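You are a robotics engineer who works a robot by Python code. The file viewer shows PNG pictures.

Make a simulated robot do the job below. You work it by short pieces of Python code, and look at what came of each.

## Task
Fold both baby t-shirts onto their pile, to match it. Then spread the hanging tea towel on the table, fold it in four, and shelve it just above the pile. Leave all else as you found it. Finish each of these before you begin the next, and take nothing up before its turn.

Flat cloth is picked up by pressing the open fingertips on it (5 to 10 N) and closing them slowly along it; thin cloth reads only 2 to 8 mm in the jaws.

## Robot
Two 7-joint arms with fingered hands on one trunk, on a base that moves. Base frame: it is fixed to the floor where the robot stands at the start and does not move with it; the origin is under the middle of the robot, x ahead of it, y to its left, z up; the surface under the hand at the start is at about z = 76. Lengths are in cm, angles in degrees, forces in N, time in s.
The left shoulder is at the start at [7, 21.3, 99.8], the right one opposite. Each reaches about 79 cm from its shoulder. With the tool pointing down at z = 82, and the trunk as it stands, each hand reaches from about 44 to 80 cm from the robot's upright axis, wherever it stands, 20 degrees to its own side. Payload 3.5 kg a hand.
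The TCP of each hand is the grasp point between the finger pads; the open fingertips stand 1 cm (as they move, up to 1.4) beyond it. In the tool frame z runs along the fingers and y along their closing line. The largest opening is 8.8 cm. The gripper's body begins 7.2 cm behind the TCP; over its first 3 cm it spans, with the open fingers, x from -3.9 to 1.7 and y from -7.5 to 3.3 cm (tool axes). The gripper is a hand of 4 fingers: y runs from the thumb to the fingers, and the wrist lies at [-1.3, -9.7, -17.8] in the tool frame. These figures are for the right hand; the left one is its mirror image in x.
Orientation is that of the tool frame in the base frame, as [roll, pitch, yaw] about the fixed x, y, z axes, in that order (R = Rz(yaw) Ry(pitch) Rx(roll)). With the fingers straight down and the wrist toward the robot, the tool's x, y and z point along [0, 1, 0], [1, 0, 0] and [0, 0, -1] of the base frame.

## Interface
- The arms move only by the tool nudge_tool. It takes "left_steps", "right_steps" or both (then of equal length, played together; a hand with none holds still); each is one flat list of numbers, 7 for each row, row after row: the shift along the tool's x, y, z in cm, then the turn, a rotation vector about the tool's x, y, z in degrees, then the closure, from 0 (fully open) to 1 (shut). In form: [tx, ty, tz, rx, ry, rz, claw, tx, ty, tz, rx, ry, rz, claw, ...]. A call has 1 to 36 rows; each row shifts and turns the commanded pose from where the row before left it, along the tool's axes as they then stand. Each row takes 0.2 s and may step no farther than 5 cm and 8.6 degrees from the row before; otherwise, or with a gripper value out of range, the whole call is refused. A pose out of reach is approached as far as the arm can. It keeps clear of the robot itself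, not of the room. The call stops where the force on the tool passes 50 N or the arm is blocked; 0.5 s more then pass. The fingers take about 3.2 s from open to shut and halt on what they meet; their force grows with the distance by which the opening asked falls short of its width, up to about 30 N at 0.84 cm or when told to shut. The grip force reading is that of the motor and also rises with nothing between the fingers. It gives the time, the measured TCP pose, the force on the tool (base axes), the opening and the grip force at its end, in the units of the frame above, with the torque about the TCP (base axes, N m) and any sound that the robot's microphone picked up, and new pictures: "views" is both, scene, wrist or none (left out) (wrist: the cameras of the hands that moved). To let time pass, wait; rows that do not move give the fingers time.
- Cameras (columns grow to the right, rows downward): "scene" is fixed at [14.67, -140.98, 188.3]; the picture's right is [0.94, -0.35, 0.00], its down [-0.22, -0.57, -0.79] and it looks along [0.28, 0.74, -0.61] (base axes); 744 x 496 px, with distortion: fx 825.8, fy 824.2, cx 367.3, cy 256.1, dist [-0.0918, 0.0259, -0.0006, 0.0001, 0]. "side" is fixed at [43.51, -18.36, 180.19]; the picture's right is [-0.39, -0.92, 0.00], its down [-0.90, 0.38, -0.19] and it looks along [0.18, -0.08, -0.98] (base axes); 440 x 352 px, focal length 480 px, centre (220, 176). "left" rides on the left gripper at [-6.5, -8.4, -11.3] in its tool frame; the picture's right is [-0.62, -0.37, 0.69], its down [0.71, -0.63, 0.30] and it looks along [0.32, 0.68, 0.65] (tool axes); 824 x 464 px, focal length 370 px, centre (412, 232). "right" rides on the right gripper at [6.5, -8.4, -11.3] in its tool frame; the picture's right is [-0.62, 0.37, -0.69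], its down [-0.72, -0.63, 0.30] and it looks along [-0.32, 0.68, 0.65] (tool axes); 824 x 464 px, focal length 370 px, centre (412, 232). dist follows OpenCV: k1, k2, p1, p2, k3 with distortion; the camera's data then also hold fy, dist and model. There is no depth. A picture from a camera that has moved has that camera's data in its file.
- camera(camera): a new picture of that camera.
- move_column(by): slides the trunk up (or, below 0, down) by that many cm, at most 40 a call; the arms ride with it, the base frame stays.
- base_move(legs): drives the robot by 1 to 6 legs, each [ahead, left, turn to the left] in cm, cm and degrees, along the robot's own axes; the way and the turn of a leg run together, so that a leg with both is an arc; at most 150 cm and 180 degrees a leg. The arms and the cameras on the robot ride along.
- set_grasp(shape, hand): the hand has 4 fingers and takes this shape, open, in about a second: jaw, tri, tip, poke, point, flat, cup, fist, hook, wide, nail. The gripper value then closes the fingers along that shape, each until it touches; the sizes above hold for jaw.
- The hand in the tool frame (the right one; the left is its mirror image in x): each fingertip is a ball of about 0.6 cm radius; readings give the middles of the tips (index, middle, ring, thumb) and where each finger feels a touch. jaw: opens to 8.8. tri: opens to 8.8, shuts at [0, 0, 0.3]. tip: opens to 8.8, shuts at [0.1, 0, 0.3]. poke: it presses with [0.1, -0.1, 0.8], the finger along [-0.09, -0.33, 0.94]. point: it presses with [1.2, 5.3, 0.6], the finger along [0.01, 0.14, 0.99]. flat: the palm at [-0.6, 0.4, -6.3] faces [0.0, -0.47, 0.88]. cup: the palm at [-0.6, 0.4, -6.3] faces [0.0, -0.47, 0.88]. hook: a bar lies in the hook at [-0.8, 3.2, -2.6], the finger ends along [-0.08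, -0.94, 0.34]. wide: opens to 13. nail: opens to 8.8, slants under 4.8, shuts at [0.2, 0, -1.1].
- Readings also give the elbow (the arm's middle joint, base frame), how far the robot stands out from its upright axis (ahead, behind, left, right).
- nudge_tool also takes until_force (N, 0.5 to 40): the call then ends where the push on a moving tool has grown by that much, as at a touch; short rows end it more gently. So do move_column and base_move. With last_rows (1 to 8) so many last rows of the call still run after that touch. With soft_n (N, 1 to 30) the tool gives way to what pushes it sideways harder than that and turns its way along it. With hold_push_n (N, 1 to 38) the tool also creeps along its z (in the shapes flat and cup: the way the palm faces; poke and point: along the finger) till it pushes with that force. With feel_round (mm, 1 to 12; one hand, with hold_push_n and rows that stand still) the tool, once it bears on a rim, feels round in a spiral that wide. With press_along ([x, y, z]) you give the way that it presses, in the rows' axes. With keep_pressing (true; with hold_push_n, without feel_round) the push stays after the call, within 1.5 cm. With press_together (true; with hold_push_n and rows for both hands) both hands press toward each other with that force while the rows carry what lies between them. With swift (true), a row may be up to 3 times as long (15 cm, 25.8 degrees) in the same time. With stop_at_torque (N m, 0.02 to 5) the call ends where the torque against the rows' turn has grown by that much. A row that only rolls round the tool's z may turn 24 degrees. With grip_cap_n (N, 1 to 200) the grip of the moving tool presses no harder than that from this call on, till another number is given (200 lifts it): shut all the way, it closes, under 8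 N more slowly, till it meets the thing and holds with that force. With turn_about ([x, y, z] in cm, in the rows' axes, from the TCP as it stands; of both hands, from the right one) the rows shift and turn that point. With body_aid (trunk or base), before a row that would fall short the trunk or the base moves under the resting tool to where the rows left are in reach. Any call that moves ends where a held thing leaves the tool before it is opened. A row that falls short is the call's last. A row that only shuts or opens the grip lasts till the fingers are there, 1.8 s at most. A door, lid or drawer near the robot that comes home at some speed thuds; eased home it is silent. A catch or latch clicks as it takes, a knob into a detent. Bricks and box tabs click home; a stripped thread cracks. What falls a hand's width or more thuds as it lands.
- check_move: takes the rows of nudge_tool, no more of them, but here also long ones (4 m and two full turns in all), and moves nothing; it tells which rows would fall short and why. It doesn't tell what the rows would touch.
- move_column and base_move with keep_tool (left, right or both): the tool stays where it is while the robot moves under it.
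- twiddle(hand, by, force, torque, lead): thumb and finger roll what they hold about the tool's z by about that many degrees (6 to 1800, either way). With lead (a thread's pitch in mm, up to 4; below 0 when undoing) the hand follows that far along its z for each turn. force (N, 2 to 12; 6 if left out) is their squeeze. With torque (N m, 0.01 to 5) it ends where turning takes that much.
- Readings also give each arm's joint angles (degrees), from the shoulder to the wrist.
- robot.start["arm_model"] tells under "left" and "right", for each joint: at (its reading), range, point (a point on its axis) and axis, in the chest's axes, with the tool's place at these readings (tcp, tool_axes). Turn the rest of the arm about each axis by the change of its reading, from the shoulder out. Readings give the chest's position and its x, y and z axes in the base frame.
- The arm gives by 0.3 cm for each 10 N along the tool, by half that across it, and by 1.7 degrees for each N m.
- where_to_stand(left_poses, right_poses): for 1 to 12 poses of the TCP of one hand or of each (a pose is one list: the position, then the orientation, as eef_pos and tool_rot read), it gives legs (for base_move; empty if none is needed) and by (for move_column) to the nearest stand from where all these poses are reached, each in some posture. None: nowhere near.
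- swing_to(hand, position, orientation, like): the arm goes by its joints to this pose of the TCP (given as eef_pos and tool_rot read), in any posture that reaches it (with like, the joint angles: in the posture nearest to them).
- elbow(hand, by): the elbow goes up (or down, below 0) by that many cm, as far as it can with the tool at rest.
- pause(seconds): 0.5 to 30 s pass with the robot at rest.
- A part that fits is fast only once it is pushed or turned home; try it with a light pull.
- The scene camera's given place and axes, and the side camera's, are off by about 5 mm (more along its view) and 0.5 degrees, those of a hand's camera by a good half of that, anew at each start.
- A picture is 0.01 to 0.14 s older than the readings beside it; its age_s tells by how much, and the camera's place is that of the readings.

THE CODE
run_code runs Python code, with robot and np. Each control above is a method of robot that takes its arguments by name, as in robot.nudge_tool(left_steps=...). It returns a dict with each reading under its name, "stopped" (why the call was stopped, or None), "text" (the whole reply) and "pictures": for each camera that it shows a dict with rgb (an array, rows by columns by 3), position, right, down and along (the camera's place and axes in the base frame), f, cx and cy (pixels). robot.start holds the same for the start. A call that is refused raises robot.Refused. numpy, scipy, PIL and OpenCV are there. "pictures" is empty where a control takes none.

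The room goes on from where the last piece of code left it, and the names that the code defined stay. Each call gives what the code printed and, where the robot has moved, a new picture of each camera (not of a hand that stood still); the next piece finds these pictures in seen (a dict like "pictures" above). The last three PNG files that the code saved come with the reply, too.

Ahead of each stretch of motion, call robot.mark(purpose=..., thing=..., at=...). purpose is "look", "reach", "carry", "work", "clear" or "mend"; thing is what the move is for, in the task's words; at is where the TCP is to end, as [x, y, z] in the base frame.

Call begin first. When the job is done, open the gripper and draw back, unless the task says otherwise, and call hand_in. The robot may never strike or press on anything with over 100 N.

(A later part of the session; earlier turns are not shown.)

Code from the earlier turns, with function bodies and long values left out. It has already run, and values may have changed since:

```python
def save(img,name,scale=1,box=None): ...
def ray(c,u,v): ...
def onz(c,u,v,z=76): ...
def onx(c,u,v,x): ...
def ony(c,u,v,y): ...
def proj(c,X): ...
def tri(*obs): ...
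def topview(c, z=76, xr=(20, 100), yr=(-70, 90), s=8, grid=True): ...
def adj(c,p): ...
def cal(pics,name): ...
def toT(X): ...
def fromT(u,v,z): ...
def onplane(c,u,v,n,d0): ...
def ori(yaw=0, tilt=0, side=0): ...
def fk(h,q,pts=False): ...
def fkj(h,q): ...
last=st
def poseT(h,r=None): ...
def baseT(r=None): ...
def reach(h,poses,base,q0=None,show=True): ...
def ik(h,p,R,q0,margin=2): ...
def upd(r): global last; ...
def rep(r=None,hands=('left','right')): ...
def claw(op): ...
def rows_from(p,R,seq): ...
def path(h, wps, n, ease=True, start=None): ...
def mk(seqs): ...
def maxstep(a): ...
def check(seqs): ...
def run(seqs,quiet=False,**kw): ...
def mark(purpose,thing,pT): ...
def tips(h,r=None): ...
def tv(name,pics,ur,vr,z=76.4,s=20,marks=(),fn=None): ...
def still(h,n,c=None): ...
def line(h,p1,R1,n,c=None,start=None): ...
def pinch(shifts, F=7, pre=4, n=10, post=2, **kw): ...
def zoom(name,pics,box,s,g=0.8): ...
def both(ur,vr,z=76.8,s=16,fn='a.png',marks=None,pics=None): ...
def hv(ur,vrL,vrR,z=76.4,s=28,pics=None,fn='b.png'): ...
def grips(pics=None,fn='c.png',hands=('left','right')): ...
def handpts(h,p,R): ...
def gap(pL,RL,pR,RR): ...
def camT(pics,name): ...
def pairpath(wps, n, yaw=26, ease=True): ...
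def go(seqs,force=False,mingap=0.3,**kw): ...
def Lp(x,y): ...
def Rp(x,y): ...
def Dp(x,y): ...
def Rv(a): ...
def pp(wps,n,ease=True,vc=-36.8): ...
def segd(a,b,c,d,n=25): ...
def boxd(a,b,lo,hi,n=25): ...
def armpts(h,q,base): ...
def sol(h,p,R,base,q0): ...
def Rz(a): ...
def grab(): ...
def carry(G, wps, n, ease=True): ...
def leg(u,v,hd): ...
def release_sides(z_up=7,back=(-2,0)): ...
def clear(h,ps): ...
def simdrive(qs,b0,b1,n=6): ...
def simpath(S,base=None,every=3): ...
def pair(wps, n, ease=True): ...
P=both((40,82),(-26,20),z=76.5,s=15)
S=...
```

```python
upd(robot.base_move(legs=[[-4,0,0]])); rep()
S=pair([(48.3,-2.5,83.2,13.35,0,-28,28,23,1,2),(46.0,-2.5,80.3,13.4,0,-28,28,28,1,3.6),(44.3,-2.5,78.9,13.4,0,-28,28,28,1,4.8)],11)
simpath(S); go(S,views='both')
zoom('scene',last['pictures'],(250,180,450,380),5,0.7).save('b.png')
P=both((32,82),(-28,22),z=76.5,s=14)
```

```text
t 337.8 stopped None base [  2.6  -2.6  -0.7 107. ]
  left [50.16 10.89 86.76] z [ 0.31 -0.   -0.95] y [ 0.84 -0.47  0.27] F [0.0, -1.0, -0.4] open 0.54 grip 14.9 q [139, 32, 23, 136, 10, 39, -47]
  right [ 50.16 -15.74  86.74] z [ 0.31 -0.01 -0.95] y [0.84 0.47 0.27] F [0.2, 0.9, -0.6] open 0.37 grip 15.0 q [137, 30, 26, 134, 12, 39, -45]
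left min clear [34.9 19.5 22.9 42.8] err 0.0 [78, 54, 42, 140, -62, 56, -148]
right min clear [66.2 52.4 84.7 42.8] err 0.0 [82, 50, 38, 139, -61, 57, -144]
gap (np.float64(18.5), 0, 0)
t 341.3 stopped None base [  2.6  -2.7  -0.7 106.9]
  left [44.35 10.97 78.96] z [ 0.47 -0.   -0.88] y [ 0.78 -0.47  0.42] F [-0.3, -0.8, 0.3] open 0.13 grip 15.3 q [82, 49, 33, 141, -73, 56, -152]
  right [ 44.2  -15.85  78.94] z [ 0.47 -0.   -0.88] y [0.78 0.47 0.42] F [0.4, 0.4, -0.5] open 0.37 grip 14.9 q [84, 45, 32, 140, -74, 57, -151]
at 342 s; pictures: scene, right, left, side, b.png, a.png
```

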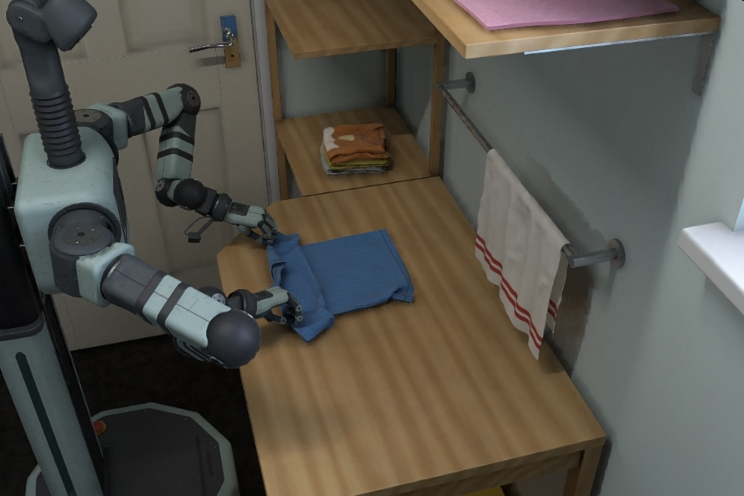

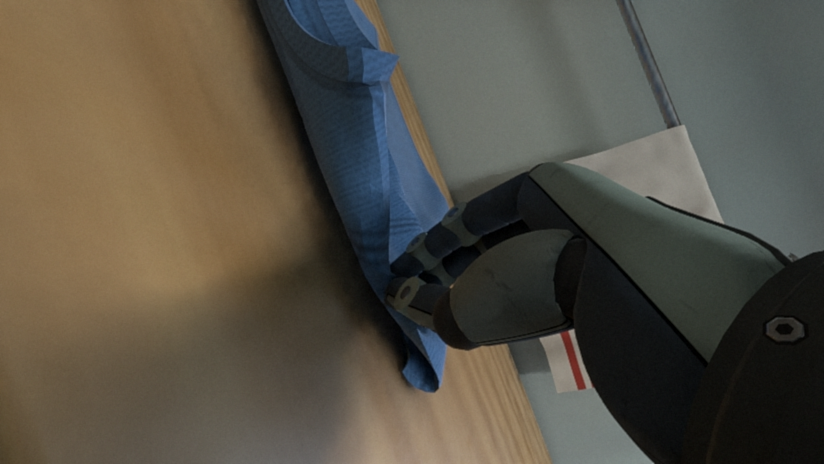

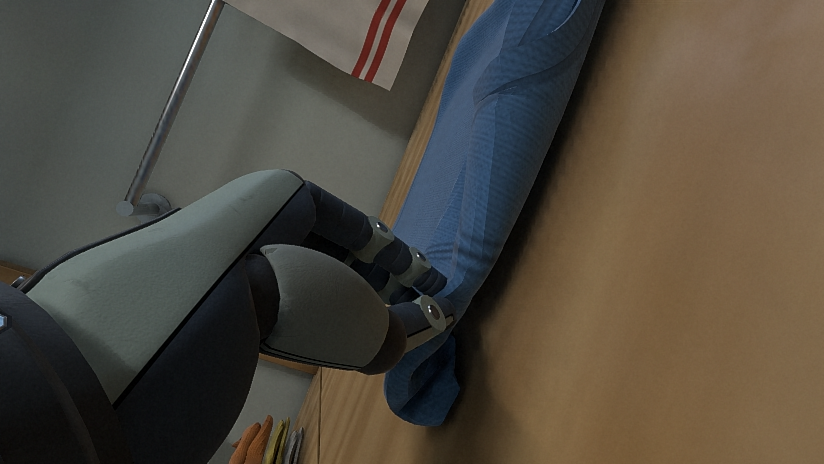

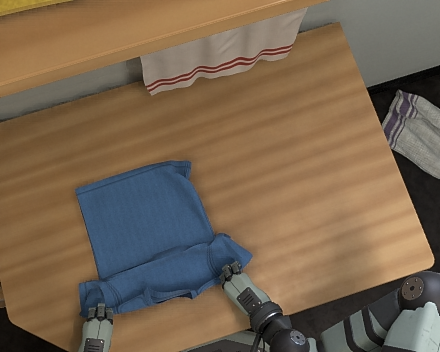

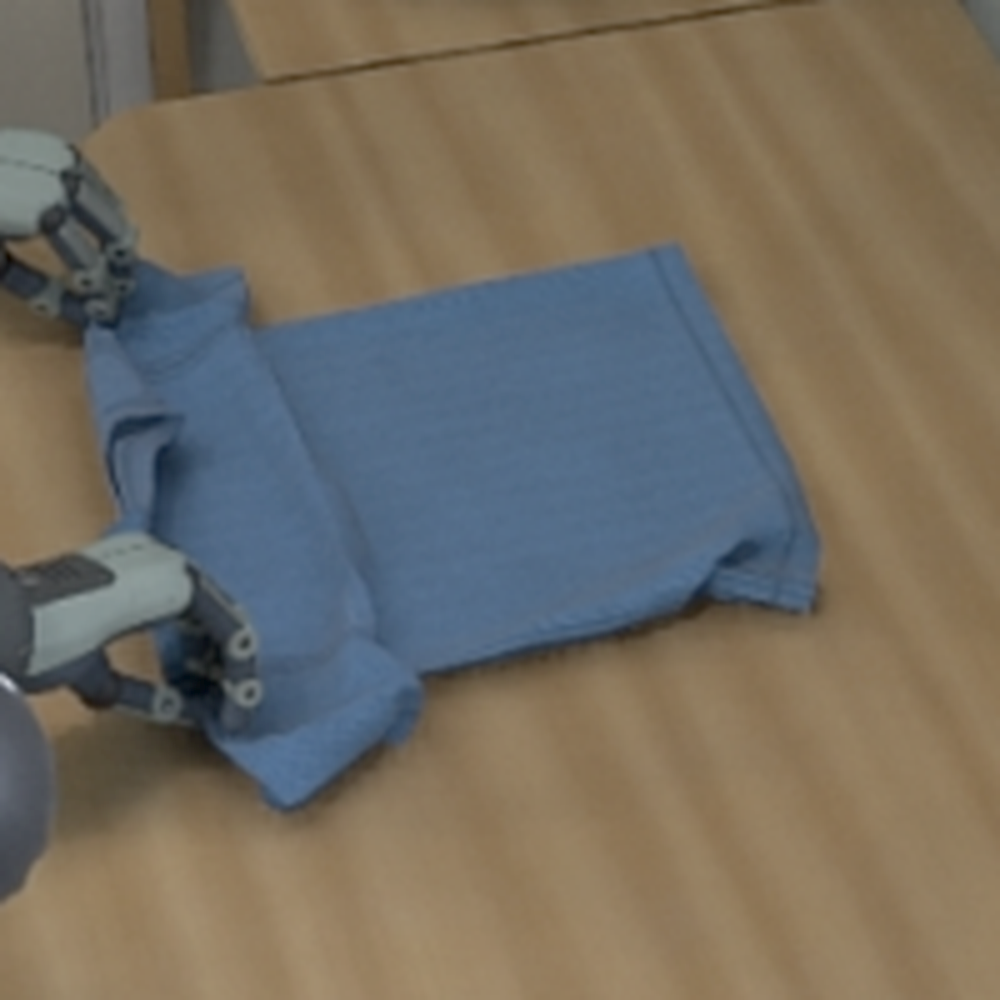

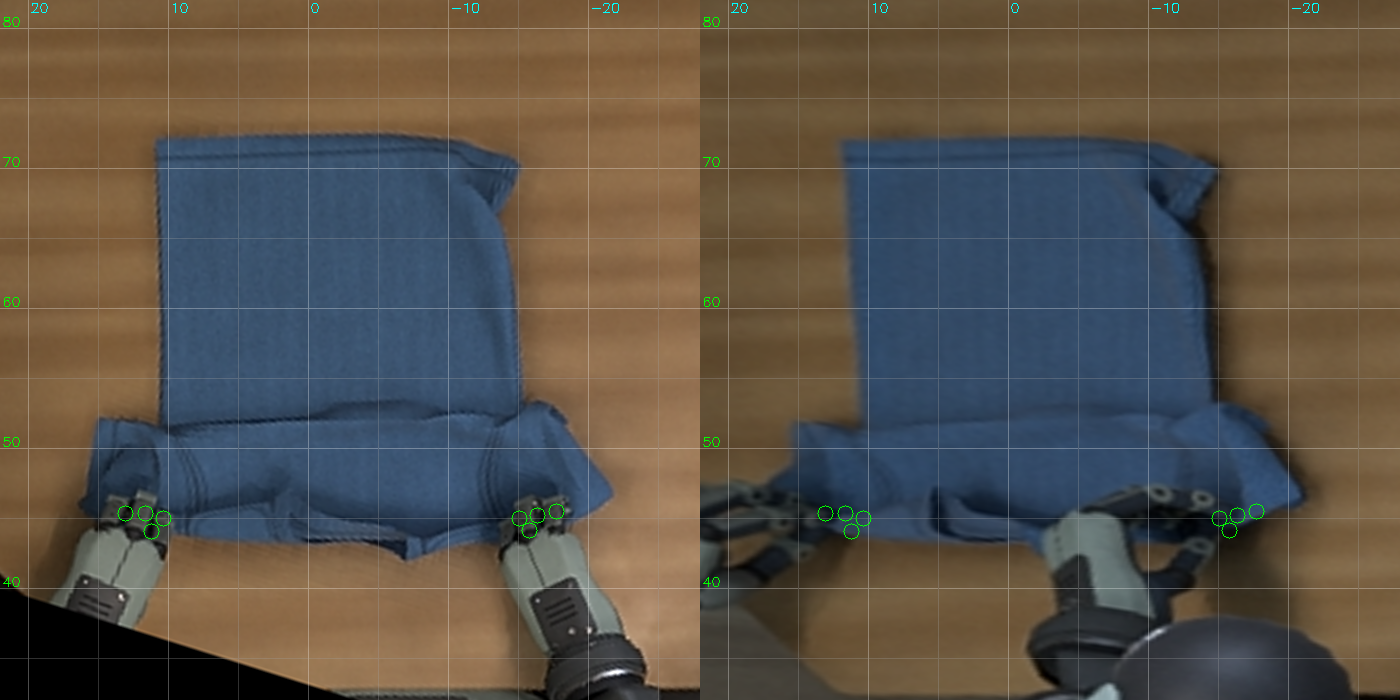

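```python
mark('mend','blue t-shirt',(42.3,10.9,78.4))
S=pair([(44.2,-2.5,82.2,13.2,0,-28,28,22,1,2),(43.2,-2.5,80.8,11.4,0,-26,26,18,1,3.6),(42.6,-2.5,78.7,9.9,0,-24,24,17,1,5.2)],12)
simpath(S); go(S,views='both')
zoom('scene',last['pictures'],(250,180,450,380),5,0.7).save('b.png')
P=both((32,82),(-28,22),z=76.5,s=14)
```

```text
left min clear [45.  15.6 40.4 43.4] err 1.0 [124, 3, 18, 142, 8, 67, -20]
right min clear [66.4 47.2 80.7 44.2] err 0.4 [123, 6, 23, 140, 12, 66, -21]
gap (np.float64(10.4), 0, 0)
{'left_steps': (np.float64(1.03), np.float64(1.57)), 'right_steps': (np.float64(1.04), np.float64(1.55))} left hand would fall short: row 3, 4 (row 3: joint 4 at its end (1 is at the shoulder); short by 0.5 cm and 1.0 degrees; another posture of the arm reaches the last pose; with body_aid the robot looks for a place from which the rows are in reach)
left fingertips at the last pose, as now bent (base frame): [[43.6, 2.7, 78.4], [44.1, 3.9, 78.6], [44.1, 5.4, 78.9], [42.6, 3.6, 78.4]]
right fingertips at the last pose, as now bent (base frame): [[42.1, -15.6, 78.6], [42.2, -17.0, 78.7], [42.3, -18.4, 79.1], [41.2, -16.2, 78.7]]
Traceback (most recent call last):
  File "code112", line 3, in <module>
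    simpath(S); go(S,views='both')
                ~~^^^^^^^^^^^^^^^^
  File "code46", line 9, in go
    print(ms,t); raise RuntimeError('not run')
                 ^^^^^^^^^^^^^^^^^^^^^^^^^^^^^
RuntimeError: not run
at 342 s; pictures: scene, side
```

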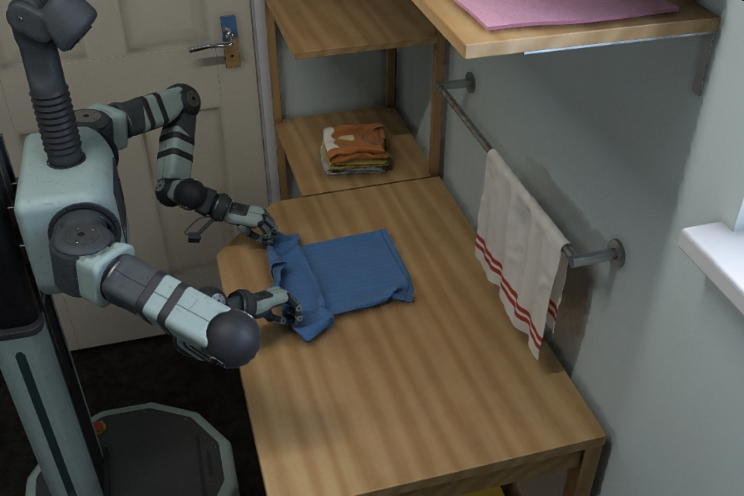

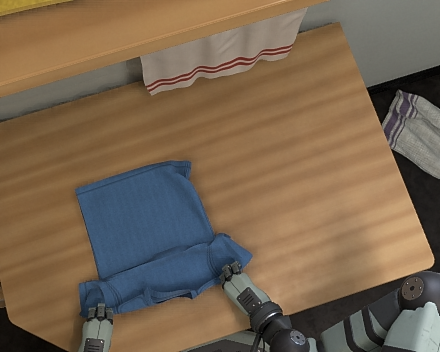

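```python
upd(robot.move_column(by=3.2)); rep()
S=pair([(43.6,-2.5,80.8,11.4,0,-27,27,22,1,1.6),(42.8,-2.5,78.7,9.9,0,-26,26,19,1,3.2)],8)
simpath(S); go(S,views='both')
zoom('scene',last['pictures'],(250,180,450,380),5,0.7).save('b.png')
P=both((32,82),(-28,22),z=76.5,s=14)
```

```text
t 342.9 stopped None base [  2.6  -2.7  -0.7 110.2]
  left [44.34 10.92 82.1 ] z [ 0.47 -0.   -0.88] y [ 0.78 -0.47  0.42] F [-0.4, -0.3, -0.1] open 0.13 grip 15.3 q [82, 49, 34, 141, -73, 55, -153]
  right [ 44.27 -15.8   82.14] z [ 0.47 -0.   -0.88] y [0.78 0.47 0.42] F [0.3, 0.3, -0.9] open 0.37 grip 15.0 q [84, 45, 32, 140, -74, 57, -151]
left min clear [35.1 18.9 24.6 49.7] err 0.0 [88, 41, 35, 137, -45, 67, -117]
right min clear [68.5 53.6 81.7 47. ] err 0.0 [91, 38, 34, 136, -37, 67, -107]
gap (np.float64(11.1), 0, 0)
t 345.9 stopped None base [  2.6  -2.7  -0.7 110.2]
  left [42.77  7.42 78.75] z [ 0.32 -0.   -0.95] y [ 0.85 -0.44  0.29] F [0.0, 0.1, 0.2] open 0.12 grip 14.9 q [87, 40, 33, 138, -54, 67, -124]
  right [ 42.8  -12.43  78.73] z [ 0.32  0.   -0.95] y [0.85 0.44 0.29] F [0.1, -0.5, -0.6] open 0.38 grip 14.7 q [91, 36, 30, 137, -48, 68, -115]
at 346 s; pictures: scene, right, left, side, b.png, a.png
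```

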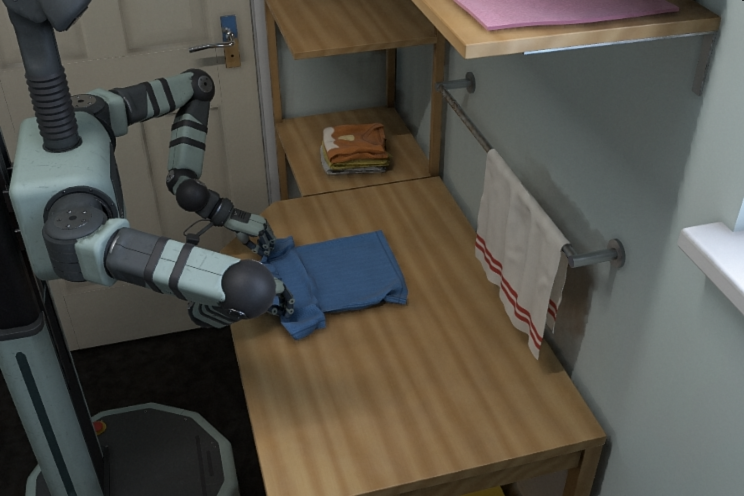

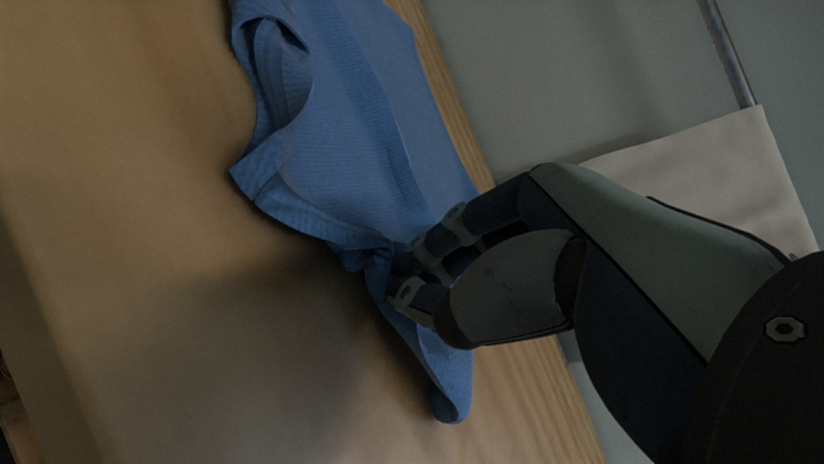

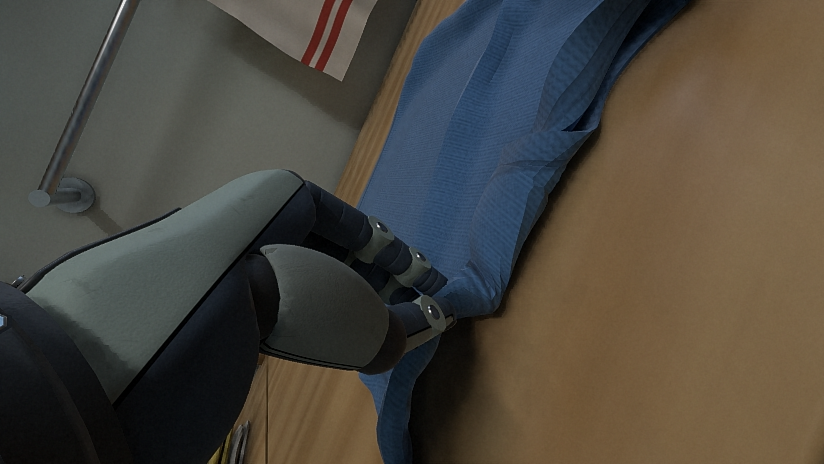

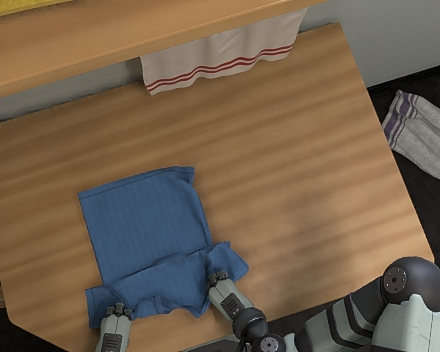

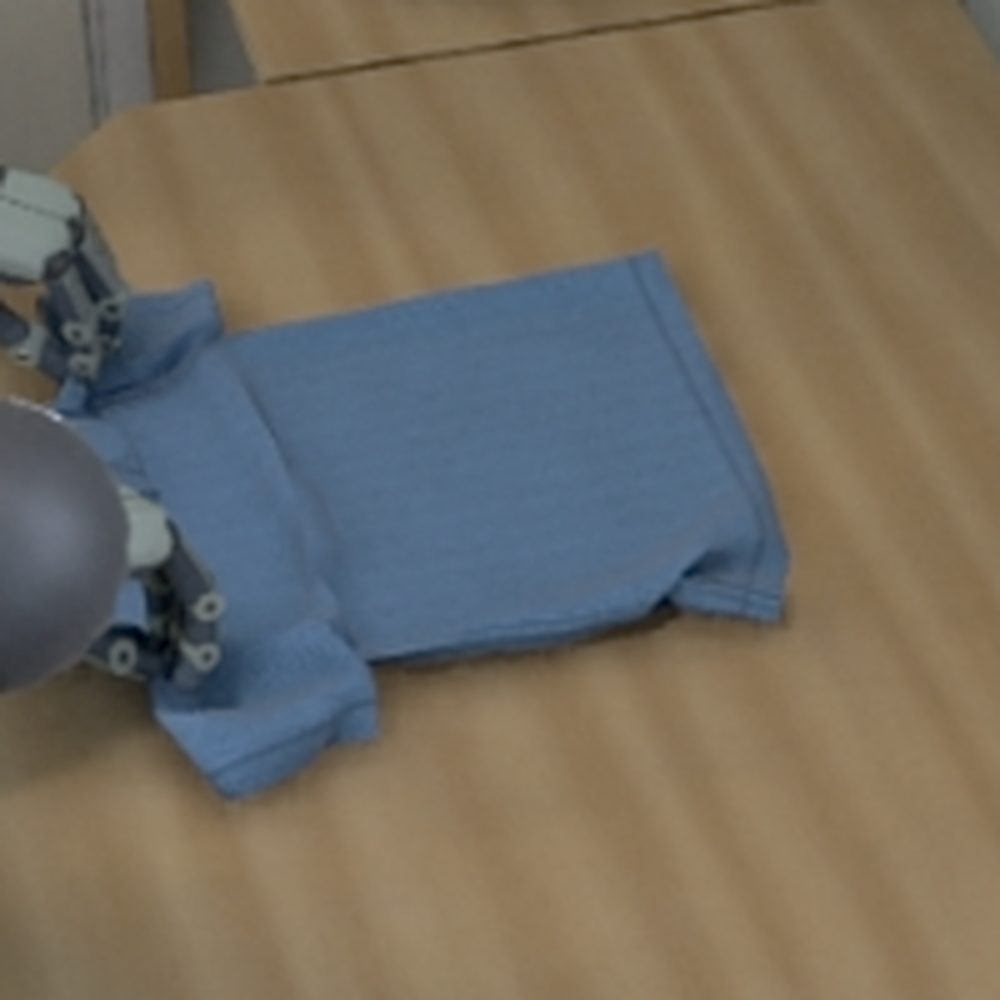

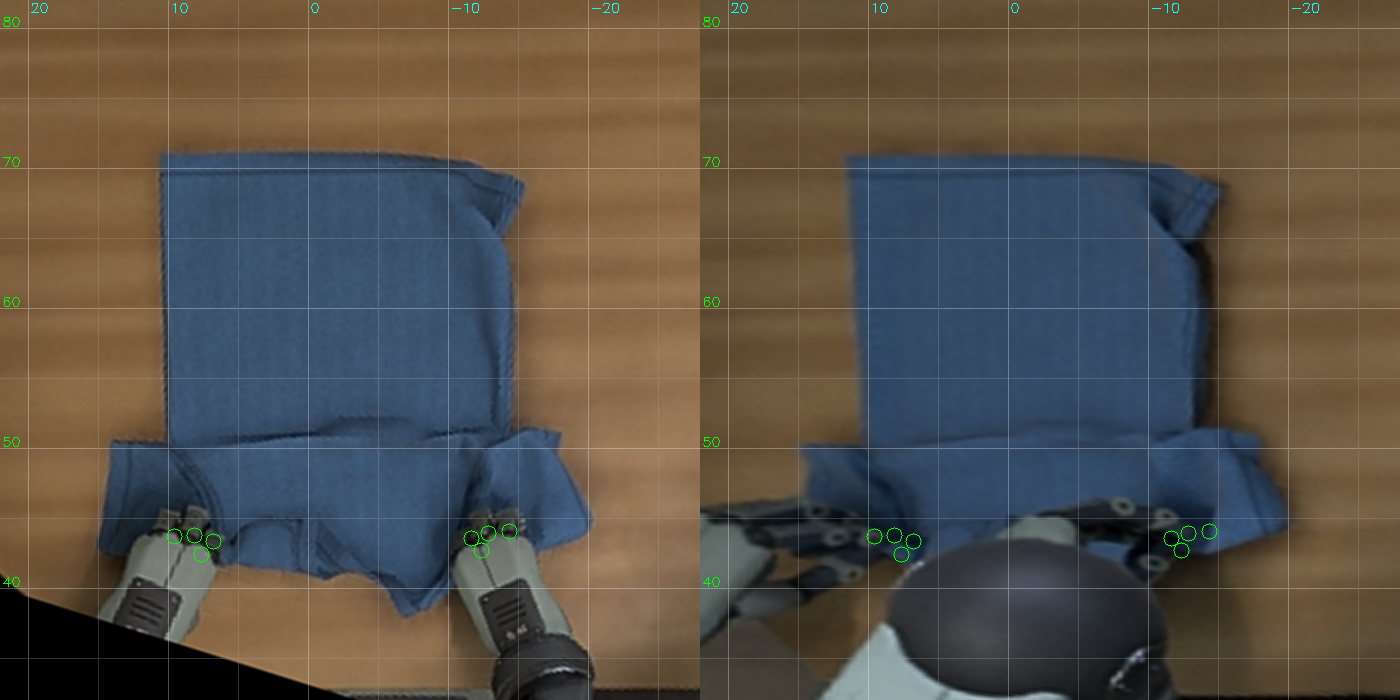

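```python
S=pair([(45.5,-2.5,82.5,12.6,0,-28,28,22,1,1.3),(52,-2.5,89,13.3,0,-28,28,26,1,3.4),(63,-2.5,100,13.35,0,-28,28,28,1,7),(71,-2.5,108.5,13.35,0,-28,28,28,1,9.8),(75,-2.5,109.3,13.35,0,-28,28,28,1,11)],26)
simpath(S); go(S,views='both')
zoom('scene',last['pictures'],(320,90,500,330),4,0.7).save('b.png')
```

```text
left min clear [25.2 12.  26.6 18.9] err 0.0 [123, 25, 57, 69, 28, -2, -66]
right min clear [51.9 47.4 83.6 18.9] err 0.0 [123, 23, 55, 67, 26, -3, -65]
gap (np.float64(12.6), 0, 0)
t 352.4 stopped None base [  2.6  -2.7  -0.7 110.2]
  left [ 74.88  10.78 109.36] z [ 0.47  0.   -0.88] y [ 0.78 -0.47  0.41] F [-0.3, -1.0, 0.1] open 0.12 grip 14.8 q [131, 22, 42, 73, 19, -3, -56]
  right [ 75.03 -15.84 109.3 ] z [ 0.47  0.   -0.88] y [0.78 0.47 0.41] F [0.0, 0.9, -0.8] open 0.37 grip 15.3 q [130, 20, 43, 71, 18, -5, -56]
at 353 s; pictures: scene, right, left, side, b.png
```

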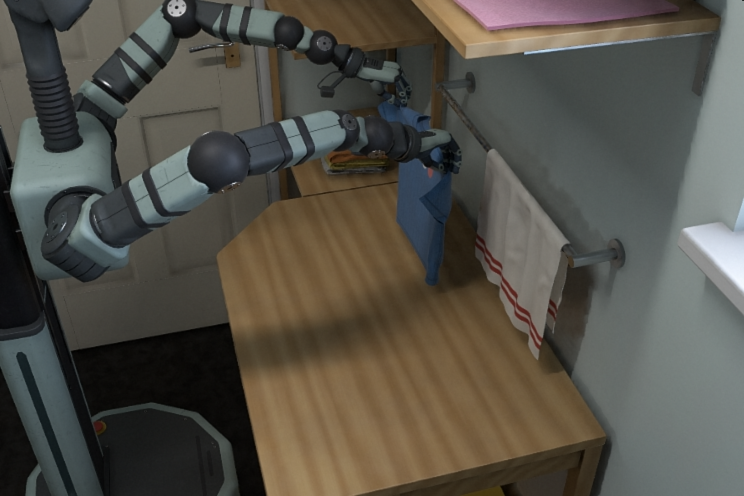

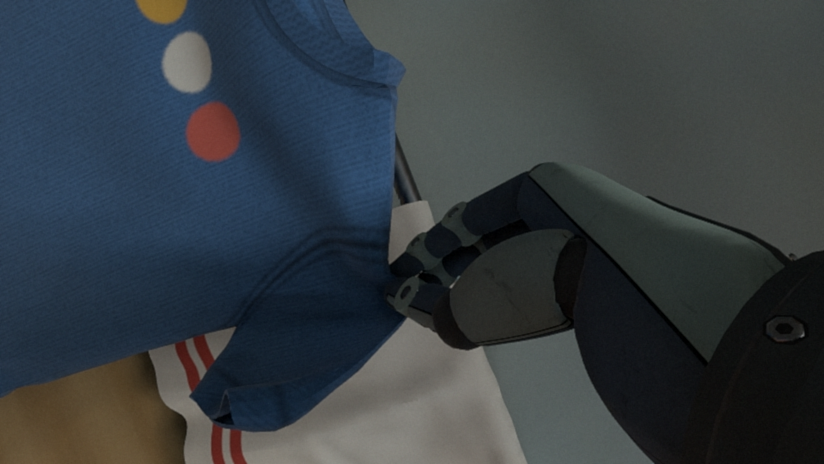

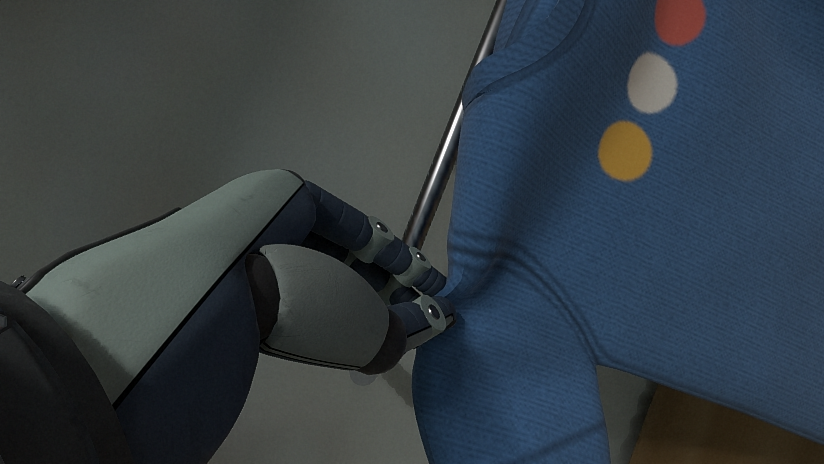

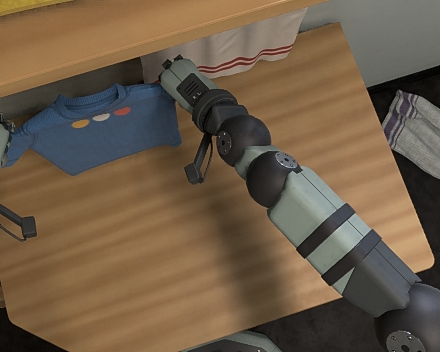

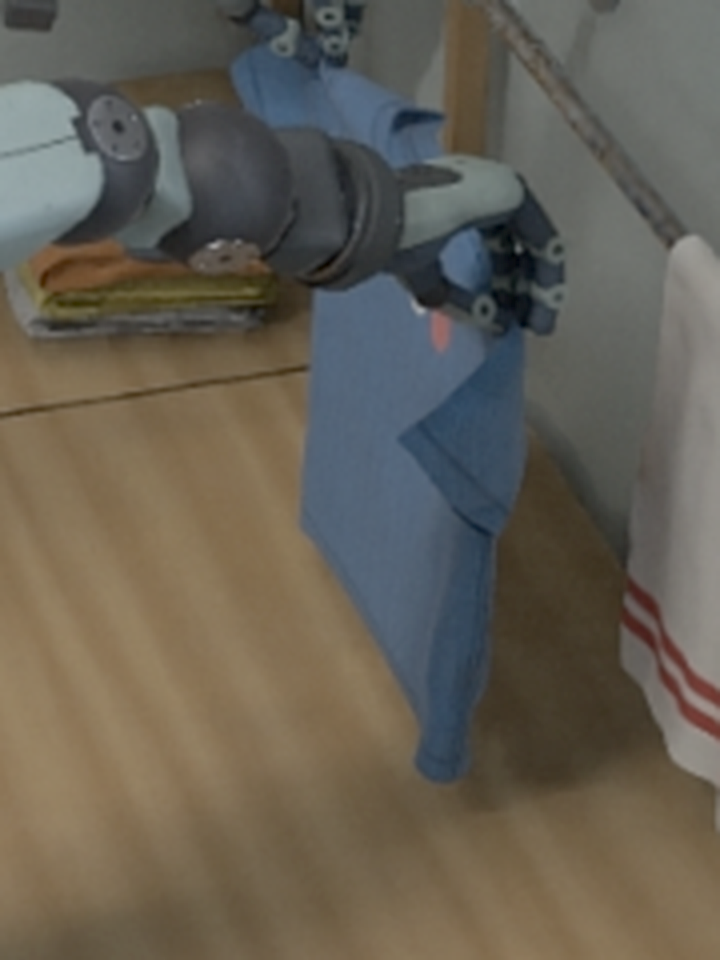

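```python
mark('work','blue t-shirt',(44,10.5,78.7))
S=pair([(77.3,-2.5,108.8,12.4,0,-50,50,24,1,1)],7)
simpath(S); go(S,views='both')
zoom('scene',last['pictures'],(320,90,500,330),4,0.7).save('b.png')
zoom('side',robot.camera(camera='side')['pictures'],(0,50,220,200),5,0.7).save('a.png')
```

```text
left min clear [20.9 10.9 42.4 15.2] err 0.0 [119, 13, 40, 41, 10, -36, -72]
right min clear [50.6 48.  89.  15.2] err 0.0 [117, 10, 40, 37, 9, -38, -71]
gap (np.float64(16.5), 6, 6)
t 354.7 stopped None base [  2.6  -2.7  -0.7 110.2]
  left [ 77.3    9.92 108.82] z [ 0.4   0.   -0.91] y [ 0.59 -0.77  0.26] F [-0.1, -0.2, 0.3] open 0.12 grip 15.0 q [122, 14, 38, 46, 9, -34, -70]
  right [ 77.31 -14.85 108.87] z [ 0.41 -0.   -0.91] y [0.59 0.76 0.26] F [0.1, -0.2, -0.7] open 0.37 grip 14.8 q [121, 11, 39, 43, 9, -35, -70]
at 355 s; pictures: scene, right, left, side, b.png, a.png
```

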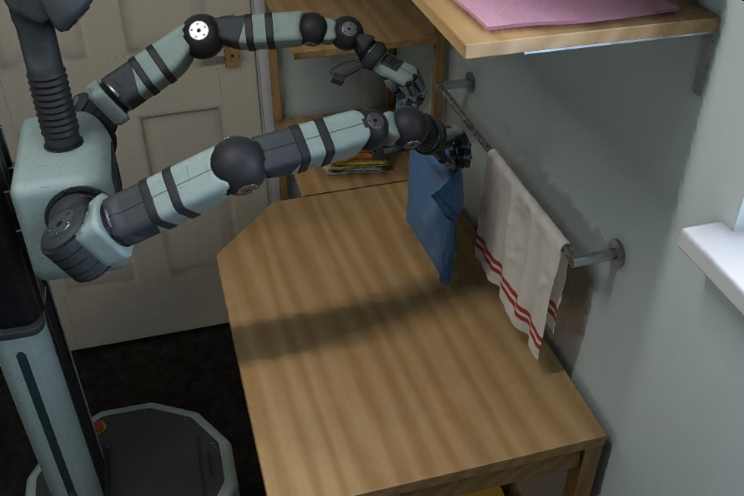

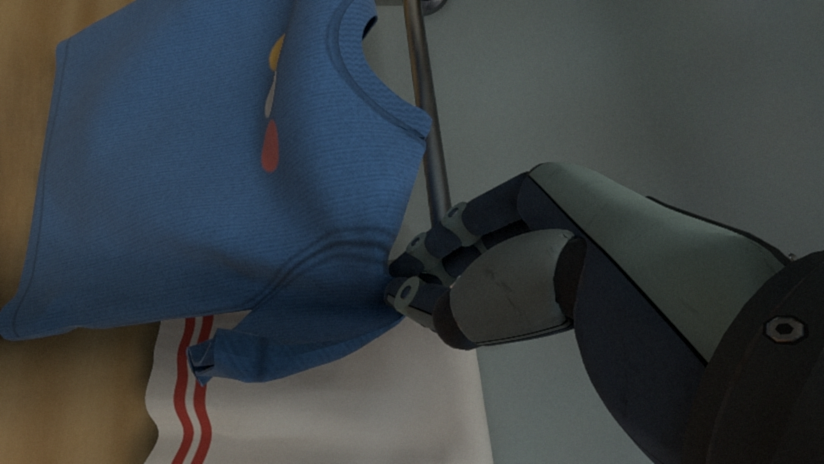

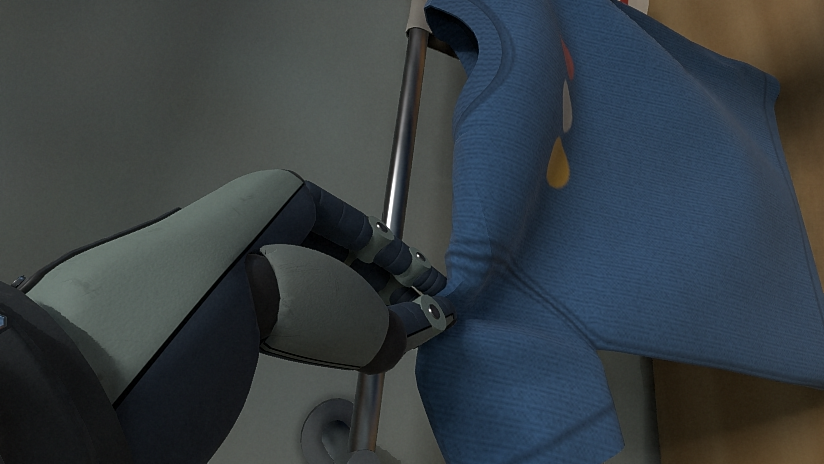

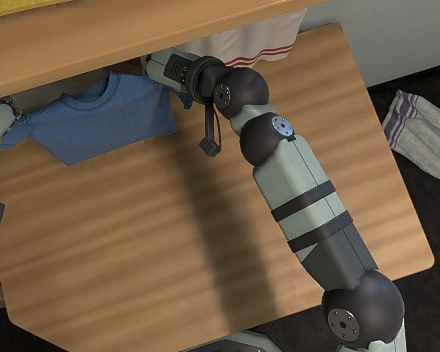

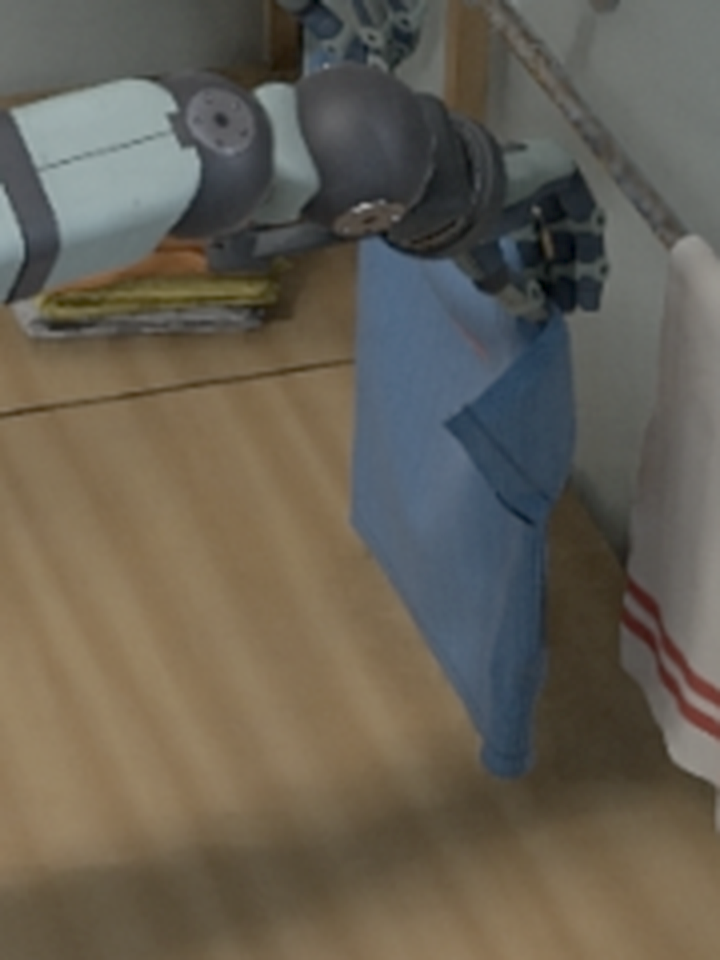

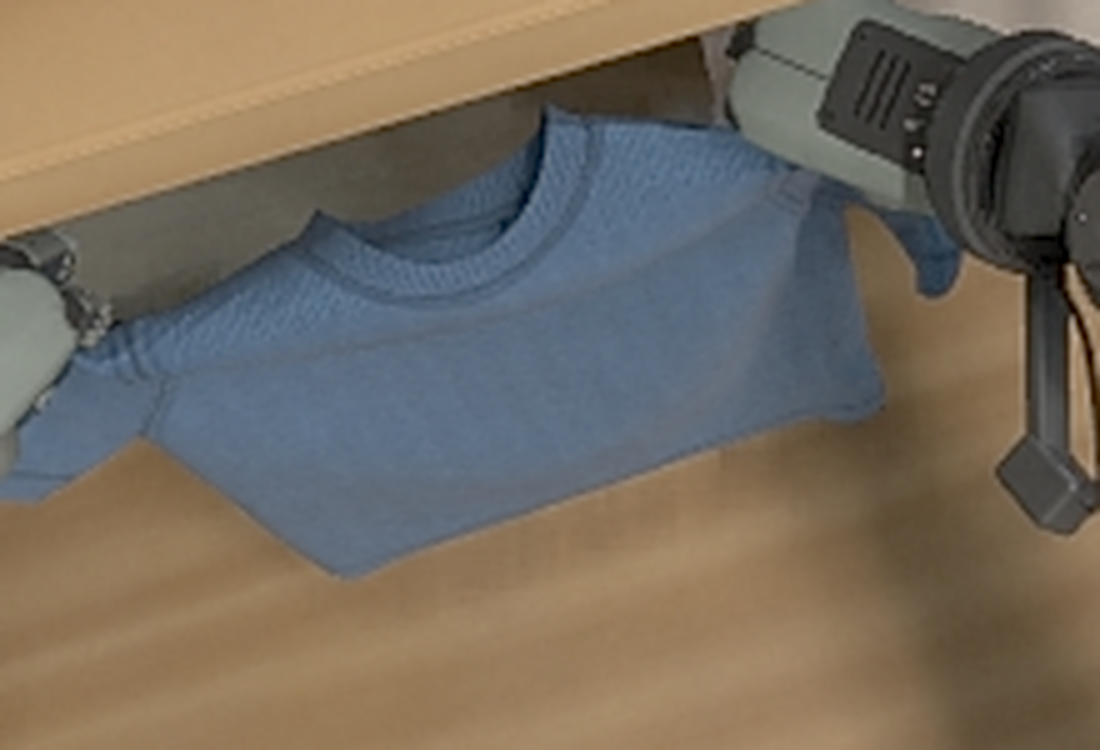

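```python
S=pair([(74.6,-2.5,106.6,12.9,0,-46,46,24,1,1),(67,-2.5,101,13.3,0,-40,40,24,1,3.3),(58,-2.5,93.6,13.35,0,-38,38,24,1,6.2),(50,-2.5,86.6,13.35,0,-38,38,25,1,9.2)],14)
simpath(S); go(S,views='both')
zoom('scene',last['pictures'],(250,180,450,380),5,0.7).save('b.png')
P=both((32,82),(-28,22),z=76.5,s=14)
```

```text
left min clear [24.7  9.4 26.5 18. ] err 0.0 [118, 51, 35, 133, 0, 43, -88]
right min clear [52.8 48.3 85.5 18. ] err 0.0 [117, 48, 35, 132, -1, 43, -86]
gap (np.float64(17.1), 6, 6)
t 358.9 stopped None base [  2.6  -2.7  -0.7 110.1]
  left [50.06 10.8  86.56] z [ 0.42 -0.   -0.91] y [ 0.72 -0.61  0.34] F [-0.2, -0.6, 0.1] open 0.12 grip 15.4 q [121, 48, 29, 134, -5, 44, -88]
  right [ 49.98 -15.93  86.5 ] z [ 0.42 -0.   -0.91] y [0.72 0.61 0.33] F [0.7, 1.1, -0.9] open 0.37 grip 15.2 q [121, 45, 29, 134, -4, 44, -85]
at 359 s; pictures: scene, right, left, side, b.png, a.png
```

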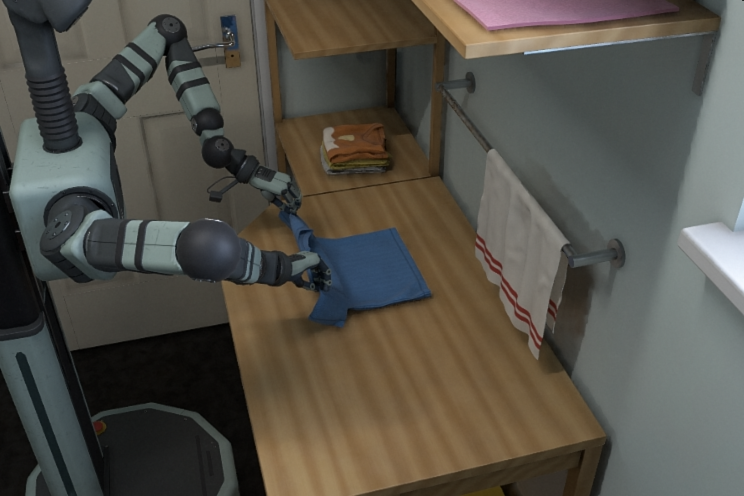

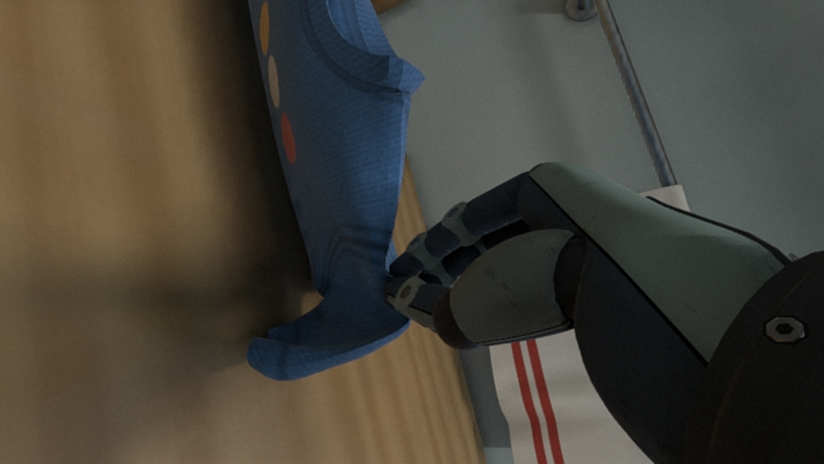

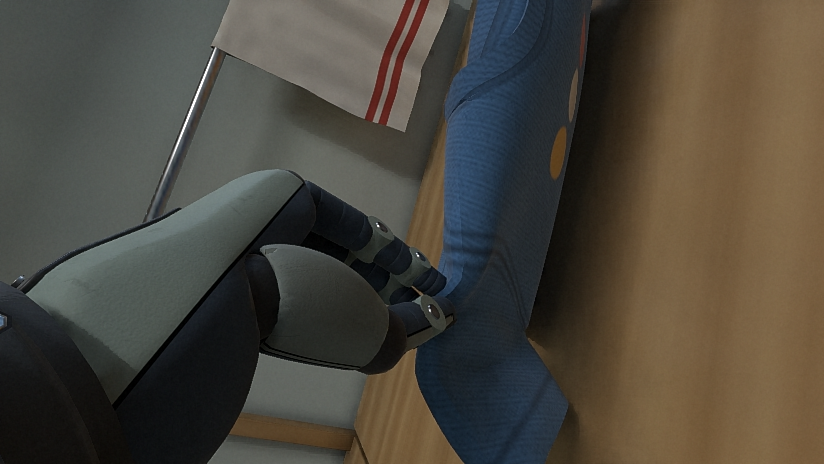

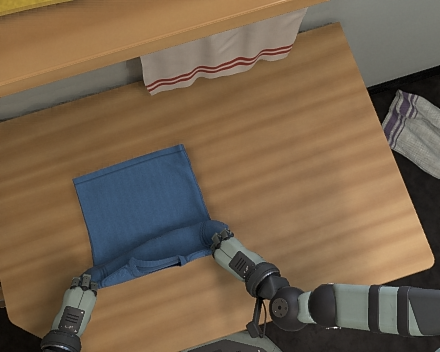

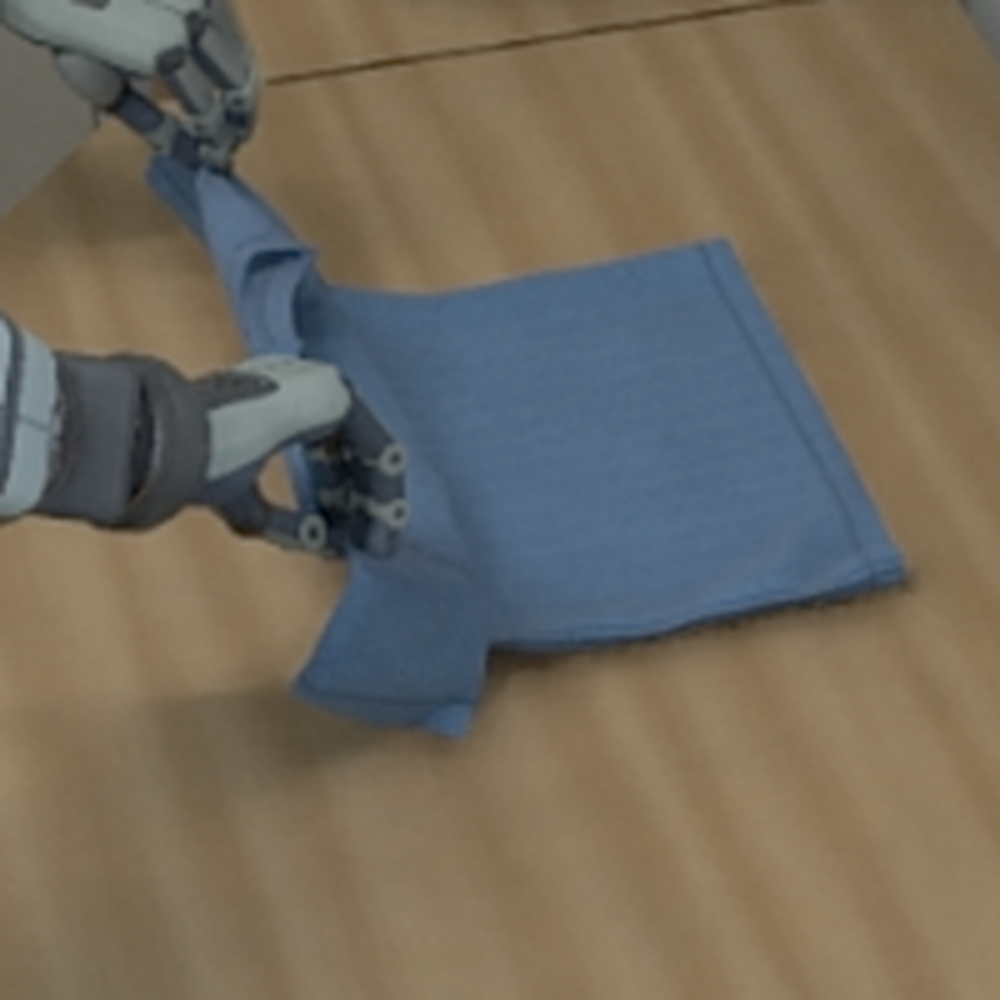

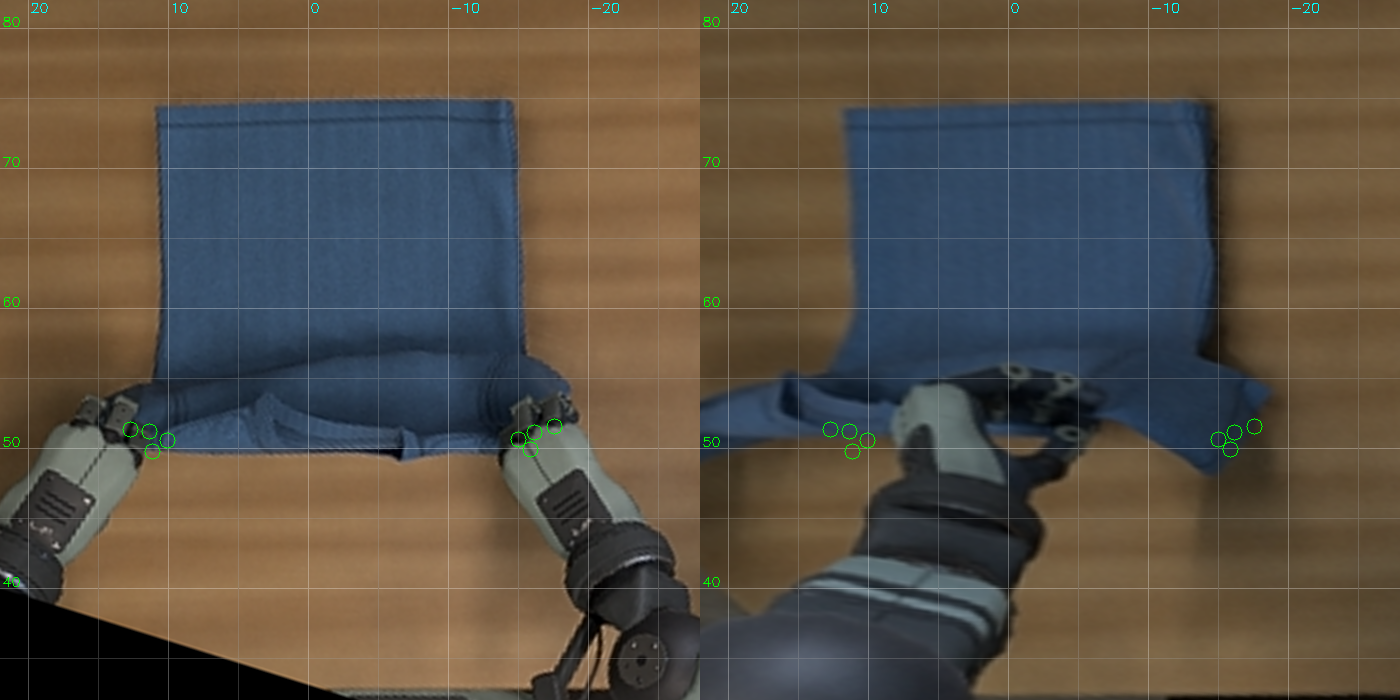

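```python
S=pair([(47.3,-2.4,84.0,13.1,0,-38,38,25,1,1),(45.2,-2.0,81.5,11.7,0,-36,36,24,1,2.2),(43.7,-1.7,79.2,10.6,0,-34,34,22,1,3.4),(43.2,-1.9,78.4,11.3,0,-34,34,21,1,4.2),(42.8,-2.3,78.3,13.3,0,-34,34,21,1,5.6)],17)
simpath(S); go(S,views='both')
zoom('scene',last['pictures'],(250,180,450,380),5,0.7).save('b.png')
P=both((32,82),(-28,22),z=76.5,s=14)
```

```text
left min clear [34.9 19.7 24.8 44.3] err 0.0 [96, 47, 23, 137, -44, 53, -121]
right min clear [67.7 53.5 82.4 44.3] err 0.0 [98, 42, 22, 136, -44, 54, -117]
gap (np.float64(14.5), 6, 6)
t 363.1 stopped None base [  2.6  -2.7  -0.7 110.2]
  left [42.9  11.01 78.27] z [ 0.36  0.   -0.93] y [ 0.77 -0.56  0.3 ] F [-0.4, -0.7, 0.3] open 0.12 grip 14.6 q [92, 51, 28, 138, -42, 53, -125]
  right [ 42.89 -15.65  78.25] z [ 0.36 -0.   -0.93] y [0.77 0.56 0.3 ] F [0.2, 0.9, -0.8] open 0.38 grip 14.7 q [92, 47, 28, 137, -43, 54, -124]
at 364 s; pictures: scene, right, left, side, b.png, a.png
```

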